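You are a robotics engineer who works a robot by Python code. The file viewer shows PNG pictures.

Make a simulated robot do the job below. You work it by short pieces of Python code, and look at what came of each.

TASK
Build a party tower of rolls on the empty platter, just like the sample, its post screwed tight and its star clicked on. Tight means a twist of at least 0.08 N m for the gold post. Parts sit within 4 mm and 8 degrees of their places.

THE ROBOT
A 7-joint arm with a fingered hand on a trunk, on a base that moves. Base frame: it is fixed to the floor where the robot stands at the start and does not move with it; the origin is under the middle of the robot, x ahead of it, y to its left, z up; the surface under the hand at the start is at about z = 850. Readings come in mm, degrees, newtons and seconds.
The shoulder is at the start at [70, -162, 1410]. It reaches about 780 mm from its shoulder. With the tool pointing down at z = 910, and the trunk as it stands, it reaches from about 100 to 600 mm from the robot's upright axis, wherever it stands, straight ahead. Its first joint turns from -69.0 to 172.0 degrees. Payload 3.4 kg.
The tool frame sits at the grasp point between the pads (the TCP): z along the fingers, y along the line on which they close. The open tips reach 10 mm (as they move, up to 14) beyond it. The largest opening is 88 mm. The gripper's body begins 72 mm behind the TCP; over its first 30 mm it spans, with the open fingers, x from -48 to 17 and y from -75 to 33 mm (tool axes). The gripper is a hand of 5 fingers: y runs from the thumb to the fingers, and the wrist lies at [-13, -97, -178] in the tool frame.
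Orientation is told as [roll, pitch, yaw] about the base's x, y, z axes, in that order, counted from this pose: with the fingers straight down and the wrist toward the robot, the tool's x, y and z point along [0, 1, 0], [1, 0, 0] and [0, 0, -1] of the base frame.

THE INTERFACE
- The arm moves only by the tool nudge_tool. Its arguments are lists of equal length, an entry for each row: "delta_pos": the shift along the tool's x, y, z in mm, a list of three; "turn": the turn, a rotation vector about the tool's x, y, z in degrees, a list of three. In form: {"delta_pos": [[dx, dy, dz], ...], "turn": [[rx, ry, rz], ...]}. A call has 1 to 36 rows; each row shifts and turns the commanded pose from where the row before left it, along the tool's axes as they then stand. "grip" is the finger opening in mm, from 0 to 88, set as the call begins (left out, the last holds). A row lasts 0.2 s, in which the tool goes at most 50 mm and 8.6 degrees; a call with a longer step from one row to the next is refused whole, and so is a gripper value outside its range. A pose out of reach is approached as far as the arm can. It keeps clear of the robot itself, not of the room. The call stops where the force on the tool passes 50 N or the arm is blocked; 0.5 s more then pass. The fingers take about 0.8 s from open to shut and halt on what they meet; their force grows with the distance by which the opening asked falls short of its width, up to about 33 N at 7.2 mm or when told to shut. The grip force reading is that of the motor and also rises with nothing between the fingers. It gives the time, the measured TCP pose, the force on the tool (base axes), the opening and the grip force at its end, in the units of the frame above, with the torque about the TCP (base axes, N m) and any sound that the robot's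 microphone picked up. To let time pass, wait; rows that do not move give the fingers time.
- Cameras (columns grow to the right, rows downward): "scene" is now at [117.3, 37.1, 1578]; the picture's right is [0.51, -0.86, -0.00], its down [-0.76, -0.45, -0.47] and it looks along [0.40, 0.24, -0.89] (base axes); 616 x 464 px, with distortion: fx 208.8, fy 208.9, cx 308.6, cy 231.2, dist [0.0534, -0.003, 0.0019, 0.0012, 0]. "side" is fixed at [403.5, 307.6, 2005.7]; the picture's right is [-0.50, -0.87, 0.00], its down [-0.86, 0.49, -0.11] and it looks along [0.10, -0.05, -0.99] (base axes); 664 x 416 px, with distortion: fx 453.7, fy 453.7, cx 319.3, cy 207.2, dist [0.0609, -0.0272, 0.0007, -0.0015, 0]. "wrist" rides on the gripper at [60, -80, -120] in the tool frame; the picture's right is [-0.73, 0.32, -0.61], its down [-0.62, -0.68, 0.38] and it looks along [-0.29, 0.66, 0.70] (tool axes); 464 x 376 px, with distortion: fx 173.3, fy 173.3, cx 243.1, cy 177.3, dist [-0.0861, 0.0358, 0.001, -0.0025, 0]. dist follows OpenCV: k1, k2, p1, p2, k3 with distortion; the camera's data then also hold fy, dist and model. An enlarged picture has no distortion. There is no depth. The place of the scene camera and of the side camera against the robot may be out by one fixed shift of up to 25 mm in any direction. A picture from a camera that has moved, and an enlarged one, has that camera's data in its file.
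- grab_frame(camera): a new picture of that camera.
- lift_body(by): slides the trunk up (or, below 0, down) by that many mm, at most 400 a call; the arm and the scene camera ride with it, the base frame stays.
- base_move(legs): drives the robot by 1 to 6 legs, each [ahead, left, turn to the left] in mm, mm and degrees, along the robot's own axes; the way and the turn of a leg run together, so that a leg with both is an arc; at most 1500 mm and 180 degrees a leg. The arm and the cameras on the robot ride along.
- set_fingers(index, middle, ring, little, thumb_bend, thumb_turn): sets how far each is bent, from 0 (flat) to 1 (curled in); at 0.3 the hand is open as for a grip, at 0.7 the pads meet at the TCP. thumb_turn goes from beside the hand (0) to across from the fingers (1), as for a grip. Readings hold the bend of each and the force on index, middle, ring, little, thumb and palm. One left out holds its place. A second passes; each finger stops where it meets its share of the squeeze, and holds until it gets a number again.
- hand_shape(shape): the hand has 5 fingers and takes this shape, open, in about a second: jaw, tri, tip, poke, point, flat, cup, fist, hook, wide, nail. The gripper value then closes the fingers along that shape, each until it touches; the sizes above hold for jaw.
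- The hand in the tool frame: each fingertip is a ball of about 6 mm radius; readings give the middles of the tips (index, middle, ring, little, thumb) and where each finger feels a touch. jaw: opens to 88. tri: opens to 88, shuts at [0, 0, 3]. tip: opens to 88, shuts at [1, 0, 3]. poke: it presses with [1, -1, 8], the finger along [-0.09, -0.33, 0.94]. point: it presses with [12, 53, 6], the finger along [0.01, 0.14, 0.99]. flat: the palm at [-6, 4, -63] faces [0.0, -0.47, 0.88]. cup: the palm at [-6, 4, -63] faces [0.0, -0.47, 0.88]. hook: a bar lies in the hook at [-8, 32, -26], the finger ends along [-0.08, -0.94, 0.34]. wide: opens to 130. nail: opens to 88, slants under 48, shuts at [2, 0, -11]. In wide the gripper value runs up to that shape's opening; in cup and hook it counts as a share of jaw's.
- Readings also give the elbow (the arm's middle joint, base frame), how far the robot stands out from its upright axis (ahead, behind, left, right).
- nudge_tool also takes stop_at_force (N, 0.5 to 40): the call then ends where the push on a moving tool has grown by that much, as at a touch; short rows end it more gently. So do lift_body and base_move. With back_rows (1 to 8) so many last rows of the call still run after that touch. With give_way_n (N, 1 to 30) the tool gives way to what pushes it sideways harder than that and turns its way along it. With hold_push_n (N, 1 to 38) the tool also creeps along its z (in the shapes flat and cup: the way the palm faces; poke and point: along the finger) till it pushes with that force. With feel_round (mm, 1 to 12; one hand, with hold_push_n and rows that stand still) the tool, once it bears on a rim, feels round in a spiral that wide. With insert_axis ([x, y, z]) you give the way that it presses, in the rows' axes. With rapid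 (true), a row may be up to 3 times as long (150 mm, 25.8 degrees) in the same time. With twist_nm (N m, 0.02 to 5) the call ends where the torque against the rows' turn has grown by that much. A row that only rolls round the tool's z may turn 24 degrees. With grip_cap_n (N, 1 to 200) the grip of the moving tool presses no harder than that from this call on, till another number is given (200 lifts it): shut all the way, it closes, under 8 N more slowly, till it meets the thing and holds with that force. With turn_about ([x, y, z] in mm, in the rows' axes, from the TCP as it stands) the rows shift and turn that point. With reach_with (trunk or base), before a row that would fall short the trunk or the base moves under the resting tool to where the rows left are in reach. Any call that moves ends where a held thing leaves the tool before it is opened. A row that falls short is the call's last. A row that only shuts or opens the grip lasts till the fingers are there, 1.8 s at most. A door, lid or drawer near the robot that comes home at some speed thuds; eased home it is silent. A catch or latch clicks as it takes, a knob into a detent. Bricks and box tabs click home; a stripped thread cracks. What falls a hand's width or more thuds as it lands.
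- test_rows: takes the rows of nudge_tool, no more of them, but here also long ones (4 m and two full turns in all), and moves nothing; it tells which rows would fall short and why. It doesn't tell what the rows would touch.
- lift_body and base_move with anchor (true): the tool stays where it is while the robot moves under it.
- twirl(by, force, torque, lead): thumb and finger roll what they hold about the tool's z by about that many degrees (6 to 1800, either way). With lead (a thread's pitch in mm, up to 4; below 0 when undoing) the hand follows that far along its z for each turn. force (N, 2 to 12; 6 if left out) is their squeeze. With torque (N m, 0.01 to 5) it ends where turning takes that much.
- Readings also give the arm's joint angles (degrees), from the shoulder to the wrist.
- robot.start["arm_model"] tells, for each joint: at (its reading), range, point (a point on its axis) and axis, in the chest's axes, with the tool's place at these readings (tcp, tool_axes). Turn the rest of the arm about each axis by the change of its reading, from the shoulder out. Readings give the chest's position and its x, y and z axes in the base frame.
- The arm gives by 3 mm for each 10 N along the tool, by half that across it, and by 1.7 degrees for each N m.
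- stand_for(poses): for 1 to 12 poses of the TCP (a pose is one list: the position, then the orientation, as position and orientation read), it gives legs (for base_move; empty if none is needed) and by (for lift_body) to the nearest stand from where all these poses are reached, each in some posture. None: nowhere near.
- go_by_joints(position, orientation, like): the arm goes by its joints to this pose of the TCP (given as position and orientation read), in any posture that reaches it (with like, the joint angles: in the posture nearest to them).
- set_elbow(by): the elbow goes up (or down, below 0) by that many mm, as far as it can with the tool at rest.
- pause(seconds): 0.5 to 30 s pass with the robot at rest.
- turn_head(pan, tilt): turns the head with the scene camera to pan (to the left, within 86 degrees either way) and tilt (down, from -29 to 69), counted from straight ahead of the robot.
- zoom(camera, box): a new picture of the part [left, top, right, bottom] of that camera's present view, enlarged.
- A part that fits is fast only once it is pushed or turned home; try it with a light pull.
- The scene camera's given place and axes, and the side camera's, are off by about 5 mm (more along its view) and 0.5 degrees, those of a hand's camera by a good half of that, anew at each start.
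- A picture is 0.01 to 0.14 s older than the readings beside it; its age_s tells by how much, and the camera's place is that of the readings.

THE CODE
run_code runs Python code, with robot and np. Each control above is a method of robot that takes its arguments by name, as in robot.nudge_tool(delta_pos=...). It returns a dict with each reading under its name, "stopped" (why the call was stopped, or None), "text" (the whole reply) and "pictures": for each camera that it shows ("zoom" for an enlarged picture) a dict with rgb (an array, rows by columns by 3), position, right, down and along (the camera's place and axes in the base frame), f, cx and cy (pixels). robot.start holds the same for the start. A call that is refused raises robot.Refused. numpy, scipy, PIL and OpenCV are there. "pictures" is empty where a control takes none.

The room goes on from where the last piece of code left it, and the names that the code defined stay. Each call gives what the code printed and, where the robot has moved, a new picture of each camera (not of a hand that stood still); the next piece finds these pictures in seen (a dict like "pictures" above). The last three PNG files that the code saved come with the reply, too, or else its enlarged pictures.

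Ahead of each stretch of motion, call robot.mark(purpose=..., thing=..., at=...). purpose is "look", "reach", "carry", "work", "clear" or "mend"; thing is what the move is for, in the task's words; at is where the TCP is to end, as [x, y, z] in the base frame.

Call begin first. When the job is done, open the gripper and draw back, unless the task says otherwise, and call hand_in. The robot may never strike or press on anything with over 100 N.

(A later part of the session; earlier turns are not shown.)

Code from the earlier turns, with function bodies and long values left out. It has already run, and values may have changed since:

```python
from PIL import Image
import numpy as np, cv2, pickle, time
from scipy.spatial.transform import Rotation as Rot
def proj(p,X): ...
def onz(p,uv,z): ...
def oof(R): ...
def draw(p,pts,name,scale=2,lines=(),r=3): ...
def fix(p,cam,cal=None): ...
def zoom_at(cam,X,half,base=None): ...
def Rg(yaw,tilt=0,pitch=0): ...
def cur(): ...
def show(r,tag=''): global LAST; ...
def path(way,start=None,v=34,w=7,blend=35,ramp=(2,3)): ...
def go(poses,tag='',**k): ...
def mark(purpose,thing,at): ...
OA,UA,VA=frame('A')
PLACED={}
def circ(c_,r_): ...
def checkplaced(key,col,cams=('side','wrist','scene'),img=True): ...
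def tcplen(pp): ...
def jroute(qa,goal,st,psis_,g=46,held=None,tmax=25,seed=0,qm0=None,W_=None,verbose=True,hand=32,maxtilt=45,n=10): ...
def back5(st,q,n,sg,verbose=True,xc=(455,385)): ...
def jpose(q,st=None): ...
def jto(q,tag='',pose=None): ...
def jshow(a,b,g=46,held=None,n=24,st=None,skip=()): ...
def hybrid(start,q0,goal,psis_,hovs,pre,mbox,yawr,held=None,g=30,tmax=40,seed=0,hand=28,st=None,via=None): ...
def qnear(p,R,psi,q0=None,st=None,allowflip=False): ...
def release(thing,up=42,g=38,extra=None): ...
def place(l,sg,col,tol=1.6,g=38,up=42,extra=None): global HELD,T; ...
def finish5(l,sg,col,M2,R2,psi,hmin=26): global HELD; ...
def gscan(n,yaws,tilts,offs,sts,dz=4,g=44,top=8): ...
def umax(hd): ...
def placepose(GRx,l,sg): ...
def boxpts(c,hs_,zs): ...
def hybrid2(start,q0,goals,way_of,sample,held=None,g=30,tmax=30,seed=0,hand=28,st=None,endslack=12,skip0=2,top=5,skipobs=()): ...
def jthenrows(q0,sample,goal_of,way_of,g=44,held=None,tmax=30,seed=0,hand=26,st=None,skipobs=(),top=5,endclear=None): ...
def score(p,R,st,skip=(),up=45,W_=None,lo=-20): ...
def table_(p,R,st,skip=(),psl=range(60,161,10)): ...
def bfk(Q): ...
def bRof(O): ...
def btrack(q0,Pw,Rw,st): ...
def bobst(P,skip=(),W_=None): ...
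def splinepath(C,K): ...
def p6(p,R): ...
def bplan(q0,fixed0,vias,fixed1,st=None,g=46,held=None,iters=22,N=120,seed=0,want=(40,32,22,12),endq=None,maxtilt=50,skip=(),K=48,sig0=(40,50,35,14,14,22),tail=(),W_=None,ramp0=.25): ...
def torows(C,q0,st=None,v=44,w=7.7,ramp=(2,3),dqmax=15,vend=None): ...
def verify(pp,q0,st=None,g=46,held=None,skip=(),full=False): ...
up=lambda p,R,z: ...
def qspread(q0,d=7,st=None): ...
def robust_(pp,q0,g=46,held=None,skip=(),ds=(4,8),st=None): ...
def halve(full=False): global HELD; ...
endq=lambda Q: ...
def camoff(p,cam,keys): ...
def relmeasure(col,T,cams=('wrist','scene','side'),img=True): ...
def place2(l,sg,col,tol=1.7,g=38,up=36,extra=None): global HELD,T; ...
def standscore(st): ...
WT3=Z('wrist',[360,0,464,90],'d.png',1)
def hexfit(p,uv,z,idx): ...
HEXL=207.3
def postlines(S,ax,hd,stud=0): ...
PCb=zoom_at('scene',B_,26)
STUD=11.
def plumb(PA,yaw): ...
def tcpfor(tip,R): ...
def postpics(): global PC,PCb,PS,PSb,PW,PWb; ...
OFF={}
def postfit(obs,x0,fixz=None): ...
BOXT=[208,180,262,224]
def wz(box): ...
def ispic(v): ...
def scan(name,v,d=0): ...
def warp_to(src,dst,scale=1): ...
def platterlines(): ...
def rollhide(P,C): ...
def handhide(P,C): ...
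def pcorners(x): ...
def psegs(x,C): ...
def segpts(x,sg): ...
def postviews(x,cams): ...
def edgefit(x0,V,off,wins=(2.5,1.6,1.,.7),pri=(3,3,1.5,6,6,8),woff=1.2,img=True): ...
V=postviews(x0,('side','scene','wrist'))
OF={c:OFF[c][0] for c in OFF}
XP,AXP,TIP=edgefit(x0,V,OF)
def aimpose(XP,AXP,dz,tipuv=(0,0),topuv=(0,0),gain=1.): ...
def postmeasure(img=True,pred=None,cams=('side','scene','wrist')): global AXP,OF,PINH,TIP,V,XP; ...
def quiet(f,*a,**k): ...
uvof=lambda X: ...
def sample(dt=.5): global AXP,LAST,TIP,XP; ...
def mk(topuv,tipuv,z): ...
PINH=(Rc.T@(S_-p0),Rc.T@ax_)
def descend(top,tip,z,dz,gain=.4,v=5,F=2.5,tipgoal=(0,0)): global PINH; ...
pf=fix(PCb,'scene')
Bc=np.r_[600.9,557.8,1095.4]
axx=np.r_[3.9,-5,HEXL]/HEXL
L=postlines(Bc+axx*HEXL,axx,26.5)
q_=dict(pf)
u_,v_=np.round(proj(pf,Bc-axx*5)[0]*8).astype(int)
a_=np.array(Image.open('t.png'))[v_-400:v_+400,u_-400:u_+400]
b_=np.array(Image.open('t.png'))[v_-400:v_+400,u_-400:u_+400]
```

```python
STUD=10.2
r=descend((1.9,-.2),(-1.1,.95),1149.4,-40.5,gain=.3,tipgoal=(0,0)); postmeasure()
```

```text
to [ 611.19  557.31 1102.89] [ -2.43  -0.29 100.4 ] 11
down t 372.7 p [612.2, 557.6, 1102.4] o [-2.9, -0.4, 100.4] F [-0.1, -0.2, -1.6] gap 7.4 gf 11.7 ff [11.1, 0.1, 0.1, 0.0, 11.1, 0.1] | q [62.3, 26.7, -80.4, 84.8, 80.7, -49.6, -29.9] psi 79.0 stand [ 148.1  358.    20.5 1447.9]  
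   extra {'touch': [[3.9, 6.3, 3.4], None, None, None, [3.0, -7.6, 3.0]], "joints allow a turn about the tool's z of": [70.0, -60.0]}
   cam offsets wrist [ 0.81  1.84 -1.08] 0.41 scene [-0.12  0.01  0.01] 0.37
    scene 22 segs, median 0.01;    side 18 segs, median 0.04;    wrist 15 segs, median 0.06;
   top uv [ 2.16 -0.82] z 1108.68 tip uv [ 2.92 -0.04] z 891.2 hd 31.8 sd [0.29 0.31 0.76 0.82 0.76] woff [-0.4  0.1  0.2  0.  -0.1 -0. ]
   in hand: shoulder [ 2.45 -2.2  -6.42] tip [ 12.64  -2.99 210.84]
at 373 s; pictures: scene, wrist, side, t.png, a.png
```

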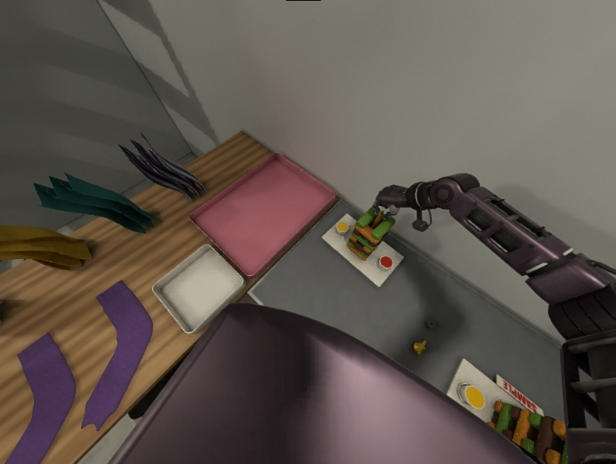

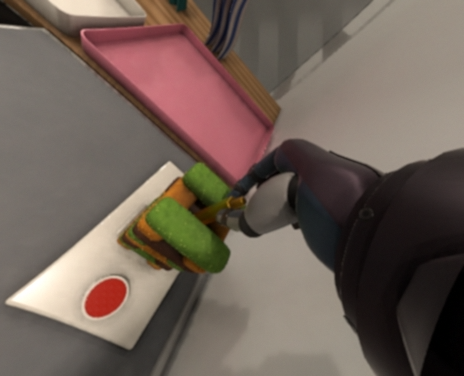

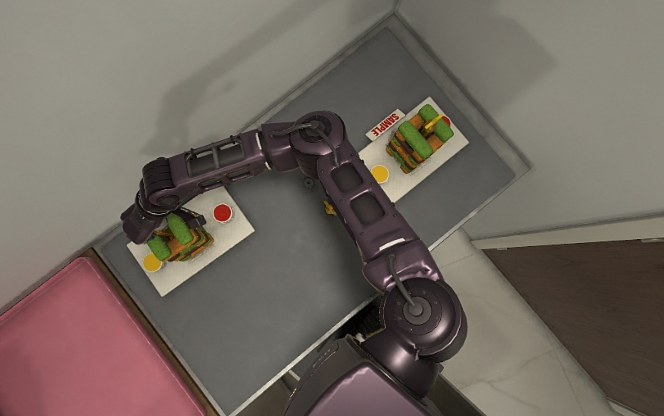

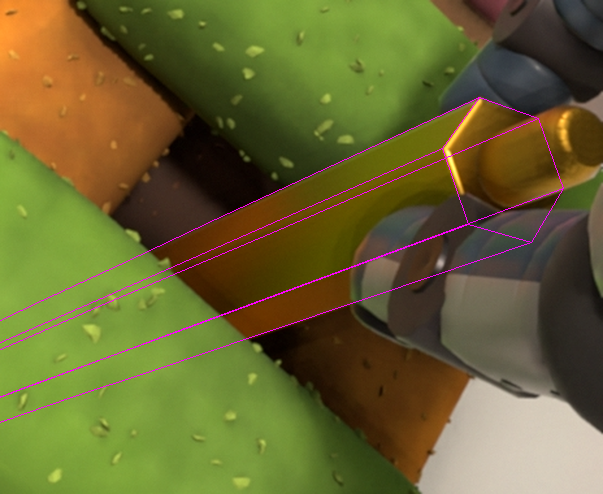

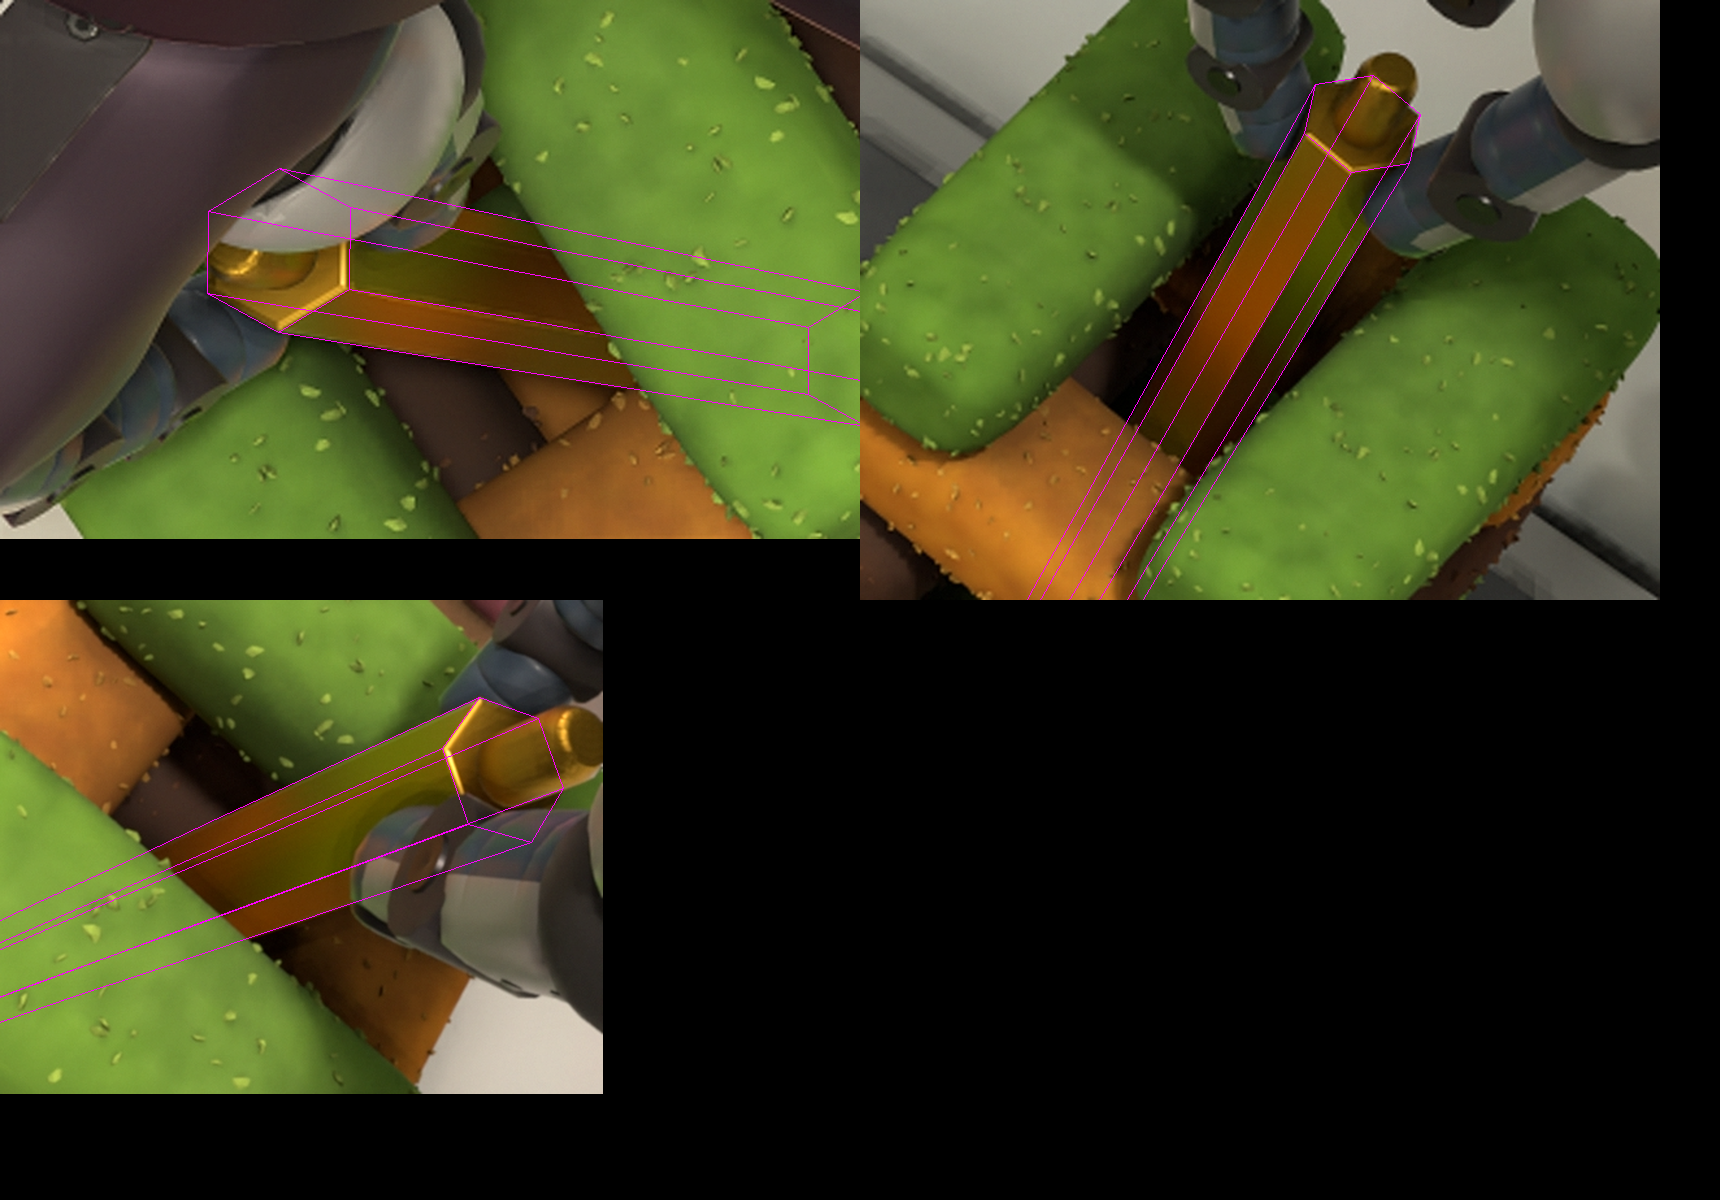

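```python
p0,Rc=cur(); sh_=-2.4*UA+0.0*VA
pp=path([(p0+sh_+[0,0,-1.5],Rc),(p0+sh_+[0,0,-17],Rc)],v=1.3,blend=1,ramp=(0,0)); print(len(pp))
mark('carry','gold post',p0+sh_+[0,0,-9])
r=go(pp,'touch',stop_at_force=3); postmeasure()
```

```text
14
touch t 376.2 p [609.5, 557.5, 1088.7] o [-2.9, -0.4, 100.4] F [1.3, -0.6, -0.5] gap 7.9 gf 11.7 ff [11.4, 0.0, 0.1, 0.0, 12.2, 0.1] | q [60.9, 26.1, -80.7, 83.6, 79.9, -48.5, -30.5] psi 79.0 stand [ 148.3  357.4   20.5 1447.8] STOP: stopped in row 14: the force on the tool changed by as much as was asked; the commanded pose now lies on the row's line, as far along as the tool got
   extra {'touch': [[3.8, 6.1, 2.7], None, None, None, [2.9, -8.4, 2.5]], "joints allow a turn about the tool's z of": [70.0, -60.0], 'stopped in row 14': "the force on the tool changed by as much as was asked; the commanded pose now lies on the row's line, as far along as the tool got"}
   cam offsets wrist [ 1.04  2.79 -1.46] 0.36 scene [ 0.08  0.02 -0.37] 0.37
    scene 16 segs, median 0.03;    side 13 segs, median 0.02;    wrist 13 segs, median 0.04;
   top uv [-0.1 -0.1] z 1095.1 tip uv [0.14 0.01] z 877.6 hd 31.9 sd [0.3  0.31 0.71 1.25 1.1 ] woff [-0.1  0.1  0.  -0.  -0.  -0. ]
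   in hand: shoulder [ 1.97 -1.69 -6.52] tip [ 12.73  -3.12 210.71]
at 376 s; pictures: scene, wrist, side, t.png, a.png
```

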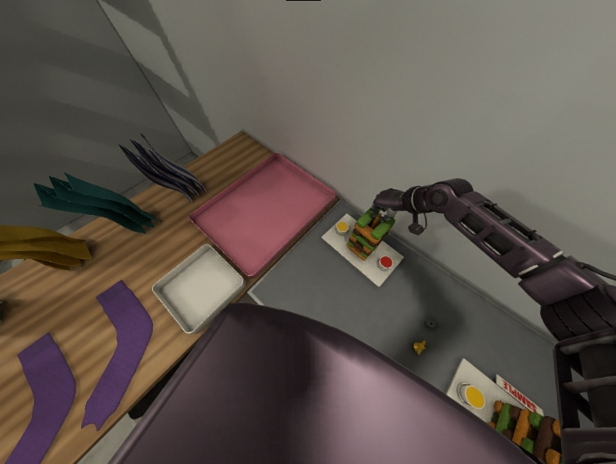

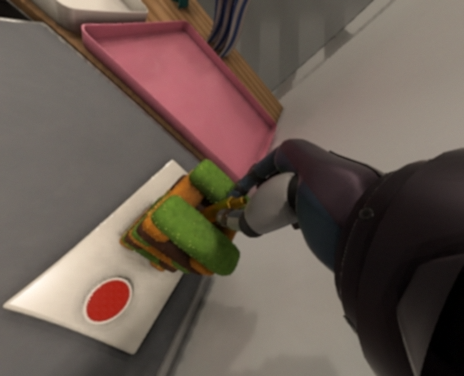

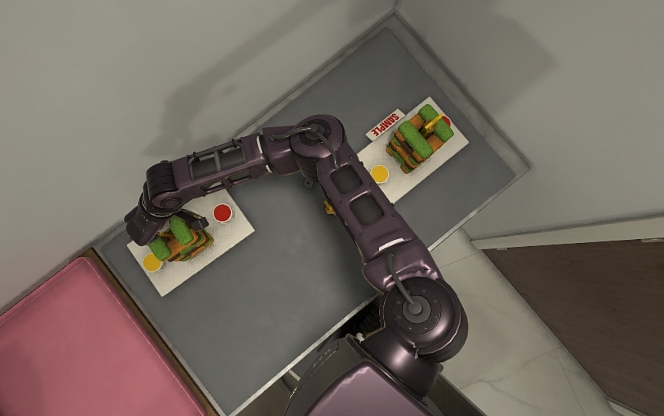

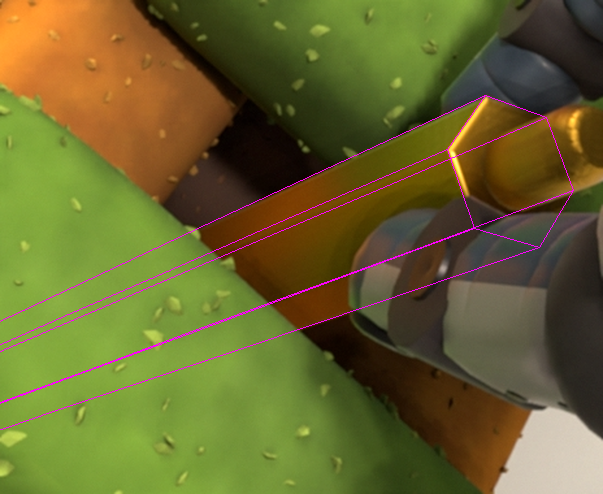

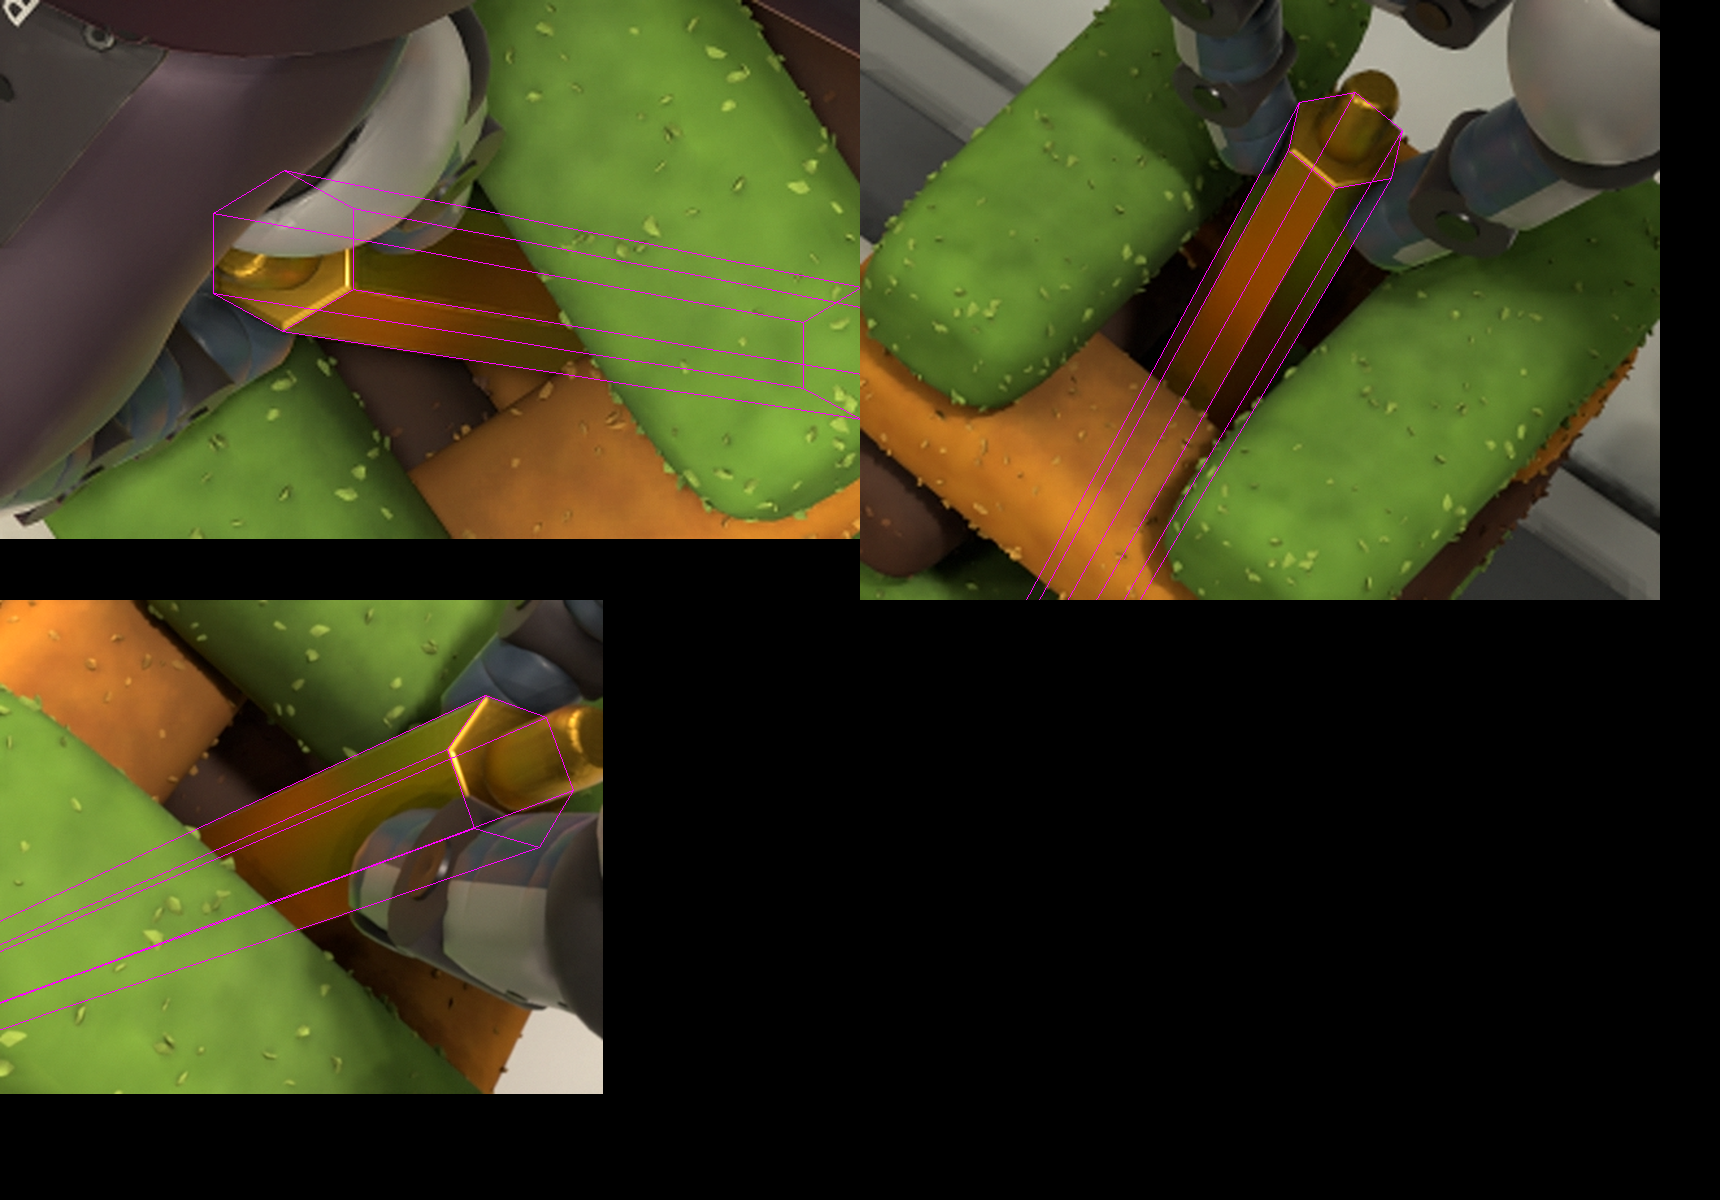

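```python
p0,Rc=cur(); piv=np.array([2.5,-1.7,3.]); Rt=Rg(100.4); pt=p0+Rc@piv-Rt@(piv-[1.4,-.9,0])
print(pt-p0)
mark('work','gold post',pt)
pp=path([(pt,Rt)],v=2,w=.8,ramp=(1,1)); r=go(pp,'square'); print(r['torque'],r['fingertips'])
WZ0=wz(BOXT); SZ0=zoom_at('scene',np.r_[OA[:2],1090],35)
r=show(robot.twirl(by=540,force=7,torque=0.06,lead=1.0),'twirl'); print(r['text'])
WZ1=wz(BOXT); SZ1=zoom_at('scene',np.r_[OA[:2],1090],35)
Image.fromarray(np.hstack([WZ0['rgb'],WZ1['rgb']])).save('a.png'); Image.fromarray(np.clip(np.hstack([SZ0['rgb'],SZ1['rgb']])*1.4,0,255).astype('uint8')).save('b.png')
```

```text
[-1.07 -1.09 -0.13]
square t 377.6 p [609.4, 557.0, 1089.1] o [-0.2, 0.0, 100.3] F [2.0, 2.4, 0.3] gap 7.9 gf 12.9 ff [12.2, 0.0, 0.0, 0.0, 10.9, 0.0] | q [61.0, 25.5, -80.0, 81.6, 83.2, -50.4, -32.2] psi 78.0 stand [ 149.9  358.3   20.5 1448.5]  
   extra {'touch': [[4.0, 6.7, 4.8], None, None, None, [1.9, -8.1, 3.8]], "joints allow a turn about the tool's z of": [170.0, -50.0]}
[-0.01, 0.0, -0.03] [[3.1, 9.6, 3.8], [-7.1, -2.3, -49.4], [-21.0, -2.6, -54.7], [-30.7, -5.3, -60.5], [3.6, -11.7, 2.6]]
twirl t 403.9 p [607.5, 556.2, 1088.1] o [-0.1, 0.1, 100.4] F [0.0, 0.2, 0.4] gap 17.8 gf 0.1 ff [0.1, 0.1, 0.0, 0.0, 0.0, 0.0] | q [60.8, 25.4, -80.0, 81.4, 83.2, -50.4, -32.5] psi 79.0 stand [ 149.2  357.3   20.5 1448.2]  
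   extra {'fingers rolled': 545.0, 'strokes': 13}
clock: 403.9
position: [607.5, 556.2, 1088.1]
orientation: [-0.1, 0.1, 100.4]
contact_force: [0.0, 0.2, 0.4]
torque: [0.03, 0.01, -0.01]
finger_gap: 17.8
gripper_force: 0.1
shape: tip
bend: [0.63, 0.96, 0.98, 0.99, 0.65, 1.0]
finger forces: [0.1, 0.1, 0.0, 0.0, 0.0, 0.0]
fingertips: [[6.0, 13.5, 3.1], [-6.4, -2.1, -43.1], [-21.4, -5.4, -50.2], [-31.3, -6.0, -55.9], [-0.7, -15.0, 2.8]]
joint angles: [60.8, 25.4, -80.0, 81.4, 83.2, -50.4, -32.5]
elbow: [545.1, 221.8, 1311.8]
trunk travel left (down, up): [-934.0, 6.0]
robot x, y, heading: [150.4, 353.8, 20.6]
stands out: [556.0, 261.0, 261.0, 340.0]
chest position: [149.2, 357.3, 1448.2]
chest axes: [[0.9369, 0.3496, -0.0009], [-0.3496, 0.9369, 0.0012], [0.0013, -0.0008, 1.0]]
head pan, tilt: [30.4, 62.3]
fingers rolled: 545.0
strokes: 13
at 404 s; pictures: scene, wrist, side, a.png, b.png
```

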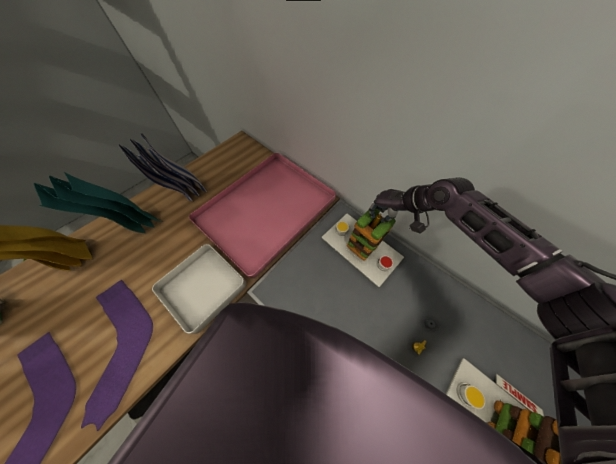

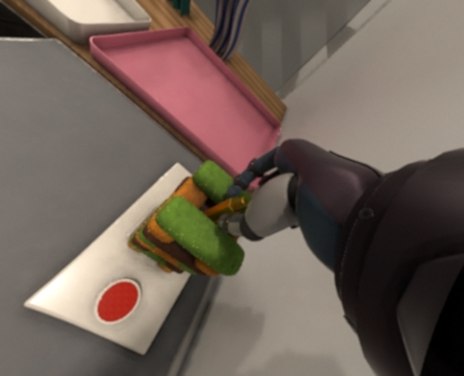

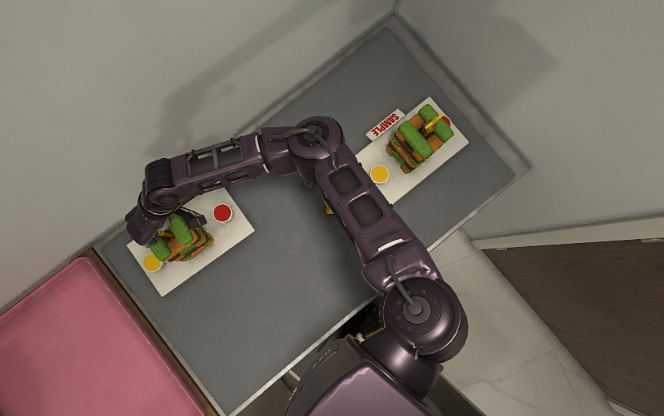

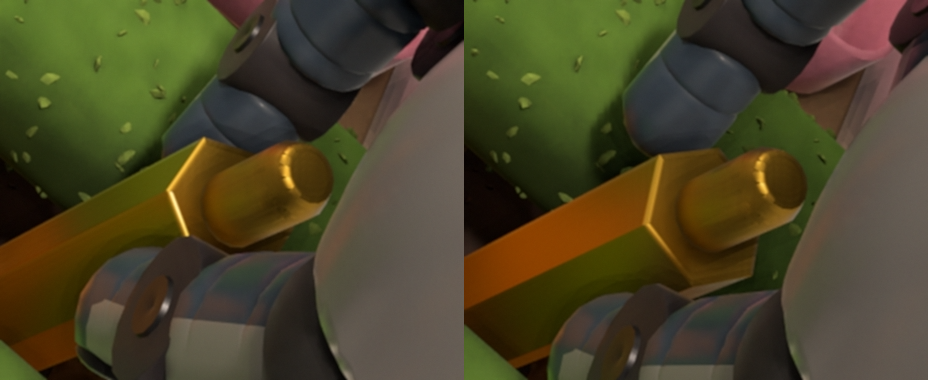

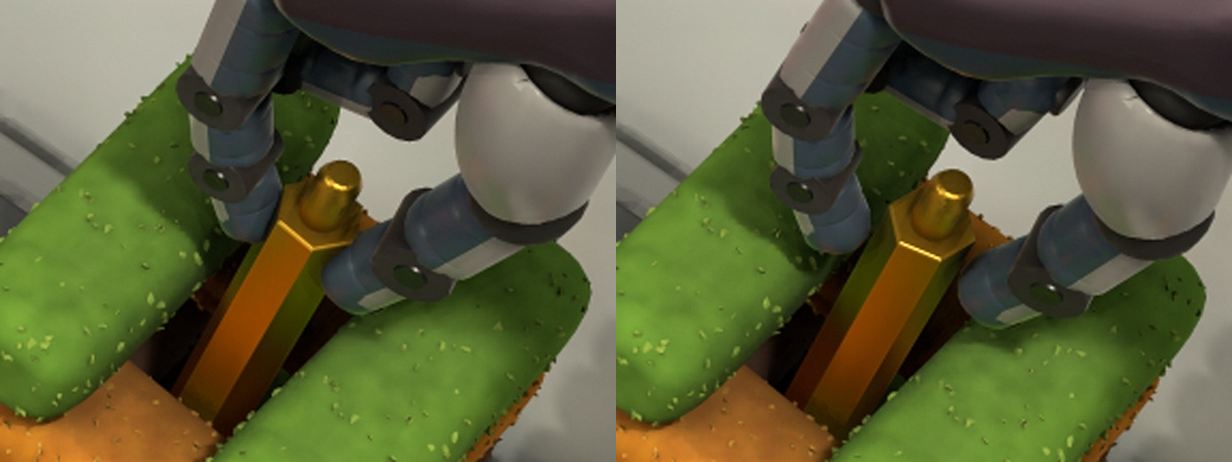

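```python
def postnow(hds=(0,10,20,30,40,50),z=None,img=True):
    global XP,AXP,TIP,OF,V
    keys=[k for k in PLACED if int(k[1])>=6]; ow,e_=camoff(zoom_at('wrist',np.r_[OA[:2],1045],80),'wrist',keys); oc,e2=camoff(zoom_at('scene',np.r_[OA[:2],1045],80),'scene',keys); print('   offsets',ow,oc)
    OF=dict(wrist=ow,side=np.zeros(3),scene=oc-OFF['scene'][0]); x0=np.r_[OA[:2],z or XP[2],OA[:2],hds[0]]; V=postviews(x0,('side','scene','wrist'))
    for h_ in hds:
        x0[5]=h_; XP,AXP,TIP=edgefit(x0,V,OF,wins=(2.5,1.6,1.,.7),pri=(1,1,3,.3,.3,10),img=img and h_==hds[-1])
postnow((10,),1093.5)
print(uvof(onz(fix(SZ0,'scene'),(341,171),1107.8)),uvof(onz(fix(SZ1,'scene'),(337,181),1107.8)),SZ0['position'],SZ1['position'])
for k in('s8+','s8-'): checkplaced(k,'g',img=False)
```

```text
offsets [ 1.13  1.51 -2.12] [ 0.13 -0.08 -0.51]
    scene 18 segs, median 0.01;    side 12 segs, median 0.06;    wrist 8 segs, median 0.28;
   top uv [ 0.23 -0.13] z 1093.03 tip uv [ 0.03 -0.02] z 875.5 hd -6.9 sd [0.27 0.28 0.8  0.29 0.28] woff [-1.2  0.7  0.3 -0.   0.  -0. ]
[ 0.03 -0.05] [-1.32 -0.27] [ 245.9  435.6 1614.8] [ 244.7  434.6 1614.9]
  placed s8+ side [ 1.66 -1.35 -0.01 -0.42] 0.8 117
  placed s8+ wrist [ 1.92 -0.48  0.    0.27] 0.8 124
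  placed s8+ scene [ 1.12 -1.4  -0.02  0.12] 0.74 157
  placed s8- side [ 0.95  1.07  0.01 -1.49] 0.75 141
  placed s8- wrist [ 1.43  1.69 -0.12 -1.4 ] 0.68 192
  placed s8- scene [ 0.38  0.92 -0.   -1.28] 0.86 159
at 404 s; pictures: t.png, a.png
```

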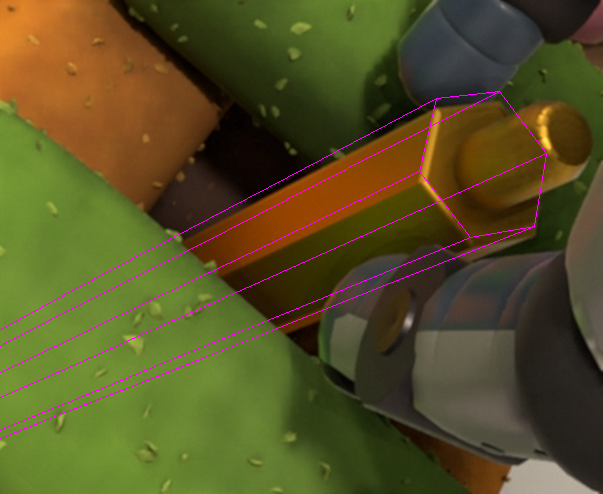

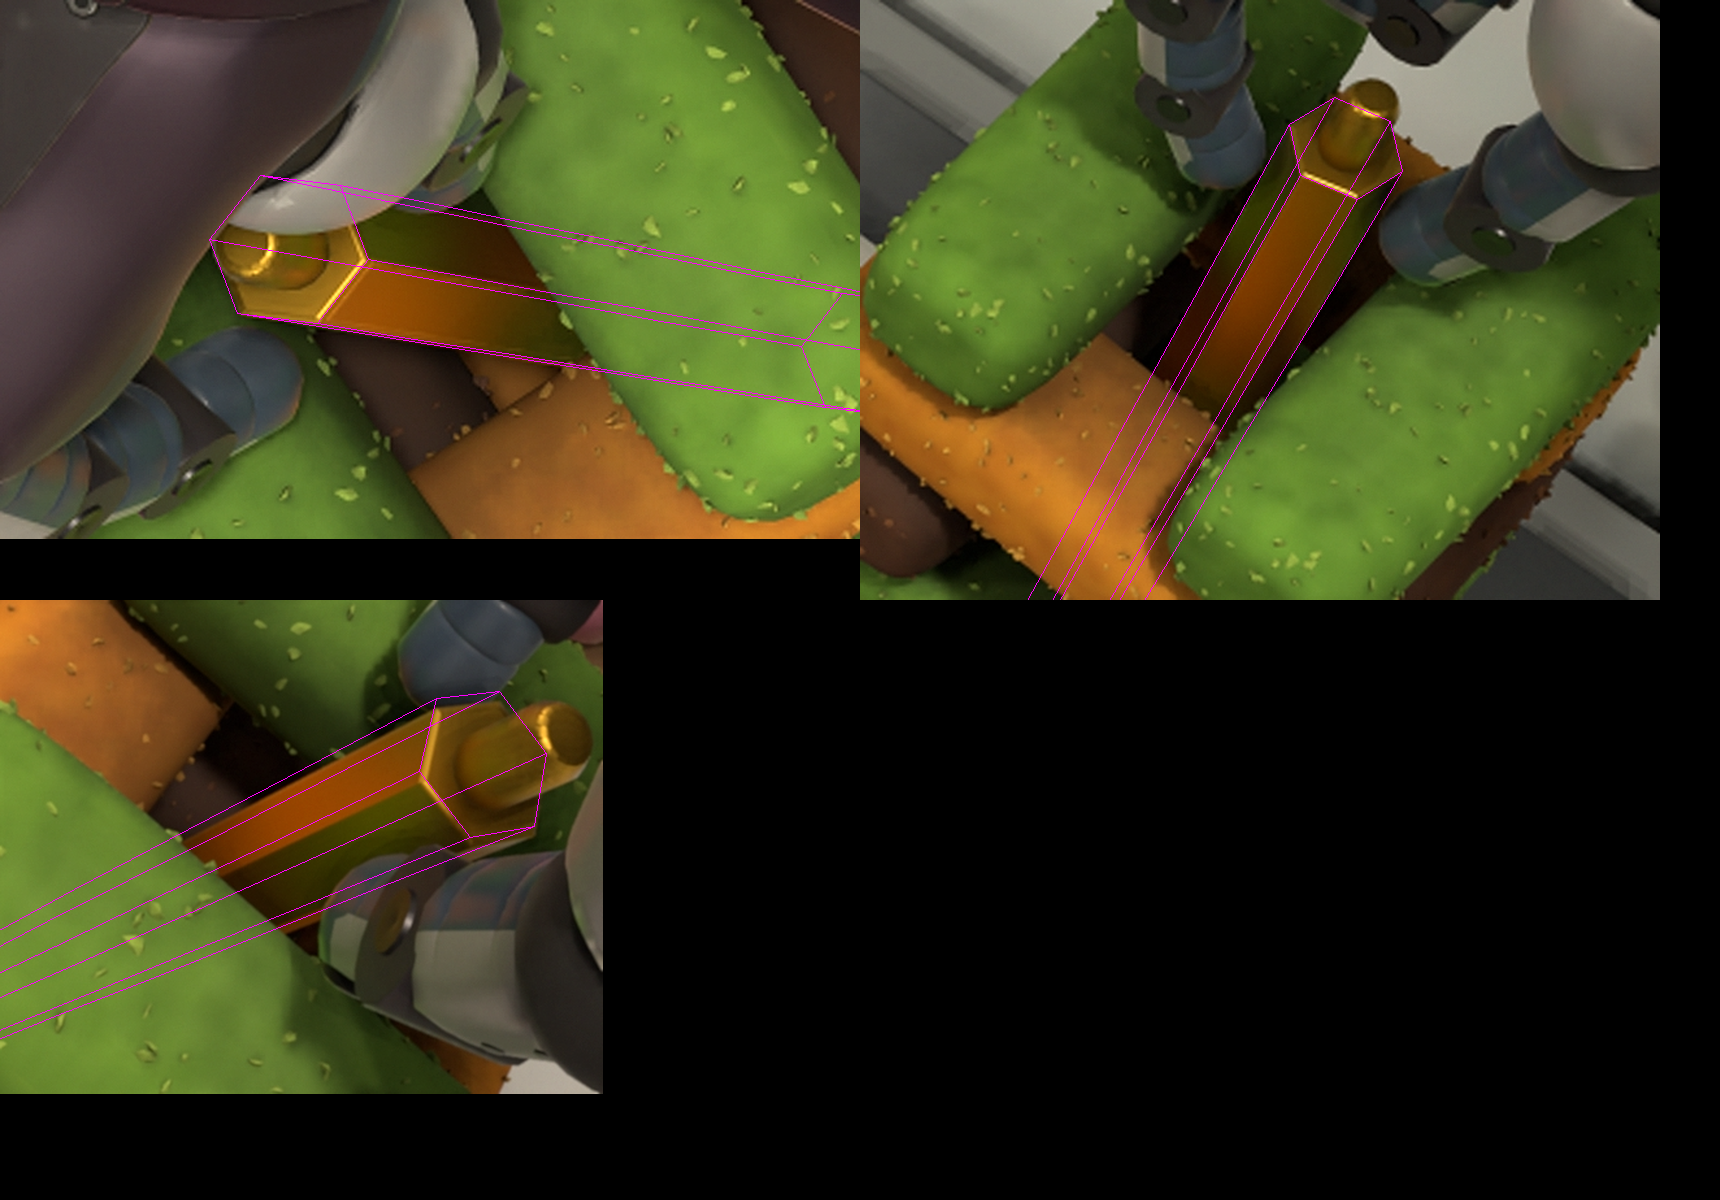

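```python
SD0=zoom_at('side',OA,150)
r=show(robot.twirl(by=540,force=10,torque=0.12,lead=1.0),'twirl'); print(r['text'])
WZ2=wz(BOXT); SZ2=zoom_at('scene',np.r_[OA[:2],1090],35)
Image.fromarray(np.hstack([WZ1['rgb'],WZ2['rgb']])).save('a.png'); Image.fromarray(np.clip(np.hstack([SZ1['rgb'],SZ2['rgb']])*1.4,0,255).astype('uint8')).save('b.png')
SD1=zoom_at('side',OA,150); draw(fix(SD1,'side'),[],'c.png',1.6,platterlines())
```

```text
twirl t 428.6 p [607.6, 555.1, 1086.2] o [-0.1, 0.1, 100.4] F [-0.3, 0.5, 0.2] gap 16.8 gf 0.0 ff [0.0, 0.0, 0.0, 0.0, 0.1, 0.1] | q [60.7, 25.4, -80.0, 81.2, 83.3, -50.3, -32.7] psi 79.0 stand [ 149.2  357.4   20.5 1448.2]  
   extra {'mean force': [0.01, -1.03, -0.07], 'fingers rolled': 546.0, 'strokes': 11}
clock: 428.6
position: [607.6, 555.1, 1086.2]
orientation: [-0.1, 0.1, 100.4]
contact_force: [-0.3, 0.5, 0.2]
mean force: [0.01, -1.03, -0.07]
torque: [0.05, 0.01, 0.0]
finger_gap: 16.8
gripper_force: 0.0
shape: tip
bend: [0.61, 0.96, 0.97, 0.98, 0.65, 1.0]
finger forces: [0.0, 0.0, 0.0, 0.0, 0.1, 0.1]
fingertips: [[2.6, 15.1, 3.4], [-6.4, -2.1, -43.1], [-21.2, -5.9, -48.8], [-29.3, -6.3, -54.0], [-4.5, -13.7, 3.1]]
joint angles: [60.7, 25.4, -80.0, 81.2, 83.3, -50.3, -32.7]
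elbow: [546.9, 220.5, 1308.6]
trunk travel left (down, up): [-934.0, 6.0]
robot x, y, heading: [150.4, 353.8, 20.6]
stands out: [556.0, 261.0, 261.0, 340.0]
chest position: [149.2, 357.4, 1448.2]
chest axes: [[0.9369, 0.3496, -0.001], [-0.3496, 0.9369, 0.0012], [0.0013, -0.0008, 1.0]]
head pan, tilt: [30.4, 62.3]
fingers rolled: 546.0
strokes: 11
at 429 s; pictures: scene, wrist, side, a.png, b.png, c.png
```

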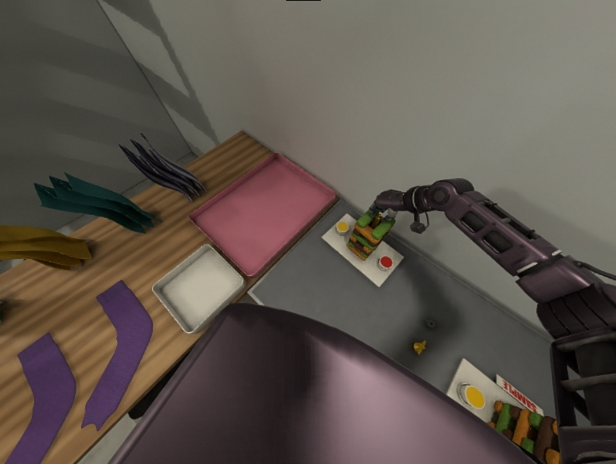

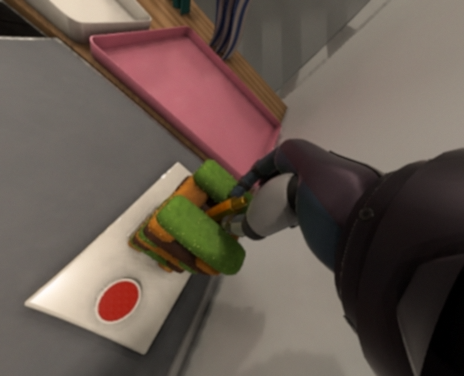

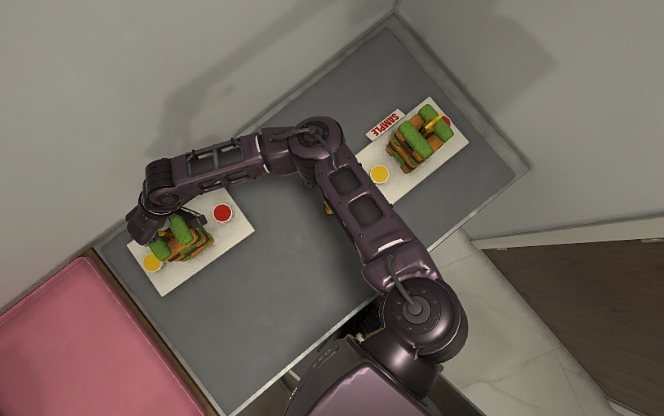

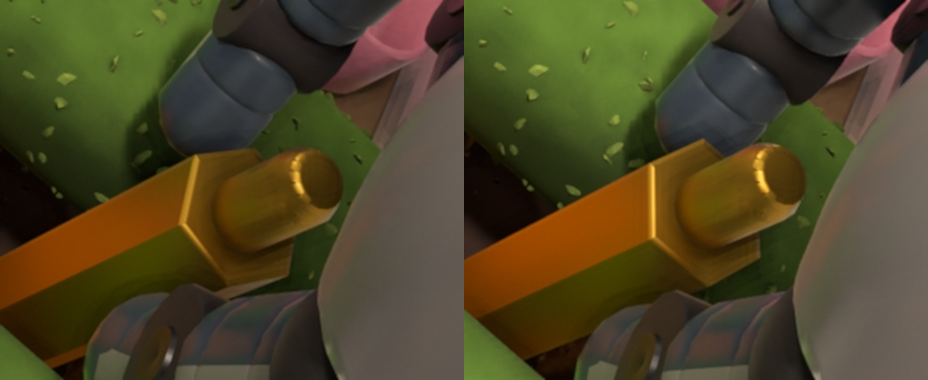

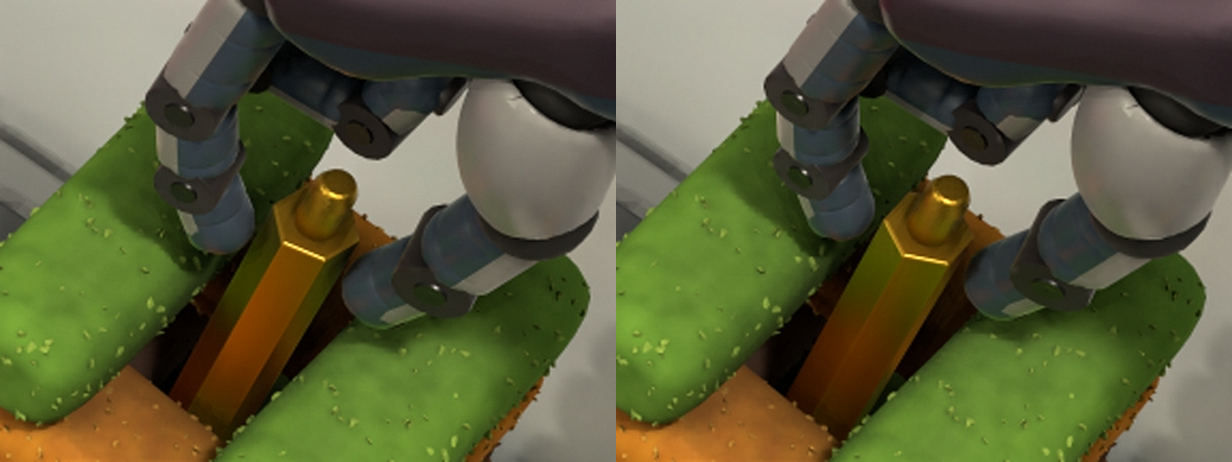

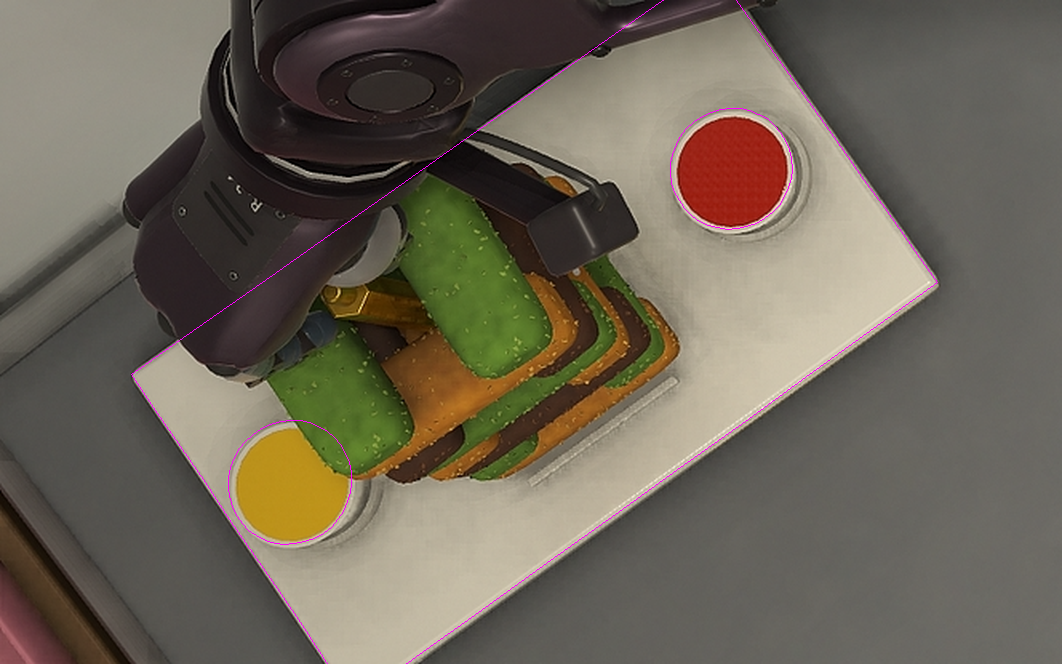

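```python
postnow((10,),1091.2)
for P_,uv in((SZ0,(341,171)),(SZ1,(337,181)),(SZ2,(334,187))):
    pf=fix(P_,'scene'); d_=onz(pf,uv,1100)-np.array(pf['position']); t_=((OA[:2]-np.array(pf['position'])[:2])@d_[:2])/(d_[:2]@d_[:2]); print('pin top z if on axis',np.array(pf['position'])[2]+t_*d_[2])
Image.fromarray(WT3['rgb']).resize((928,760),Image.LANCZOS).save('t.png')
```

```text
offsets [ 2.22  2.23 -0.95] [ 0.13 -0.12 -0.49]
    scene 14 segs, median 0.06;    side 16 segs, median 0.05;    wrist 11 segs, median 0.09;
   top uv [-0.03 -0.18] z 1091.71 tip uv [0.01 0.01] z 874.2 hd 6.9 sd [0.27 0.29 0.8  0.28 0.28] woff [-0.1  0.4  0.6 -0.   0.  -0. ]
pin top z if on axis 1107.8272711695122
pin top z if on axis 1106.013264333521
pin top z if on axis 1104.176690184417
at 429 s; pictures: a.png, t.png
```

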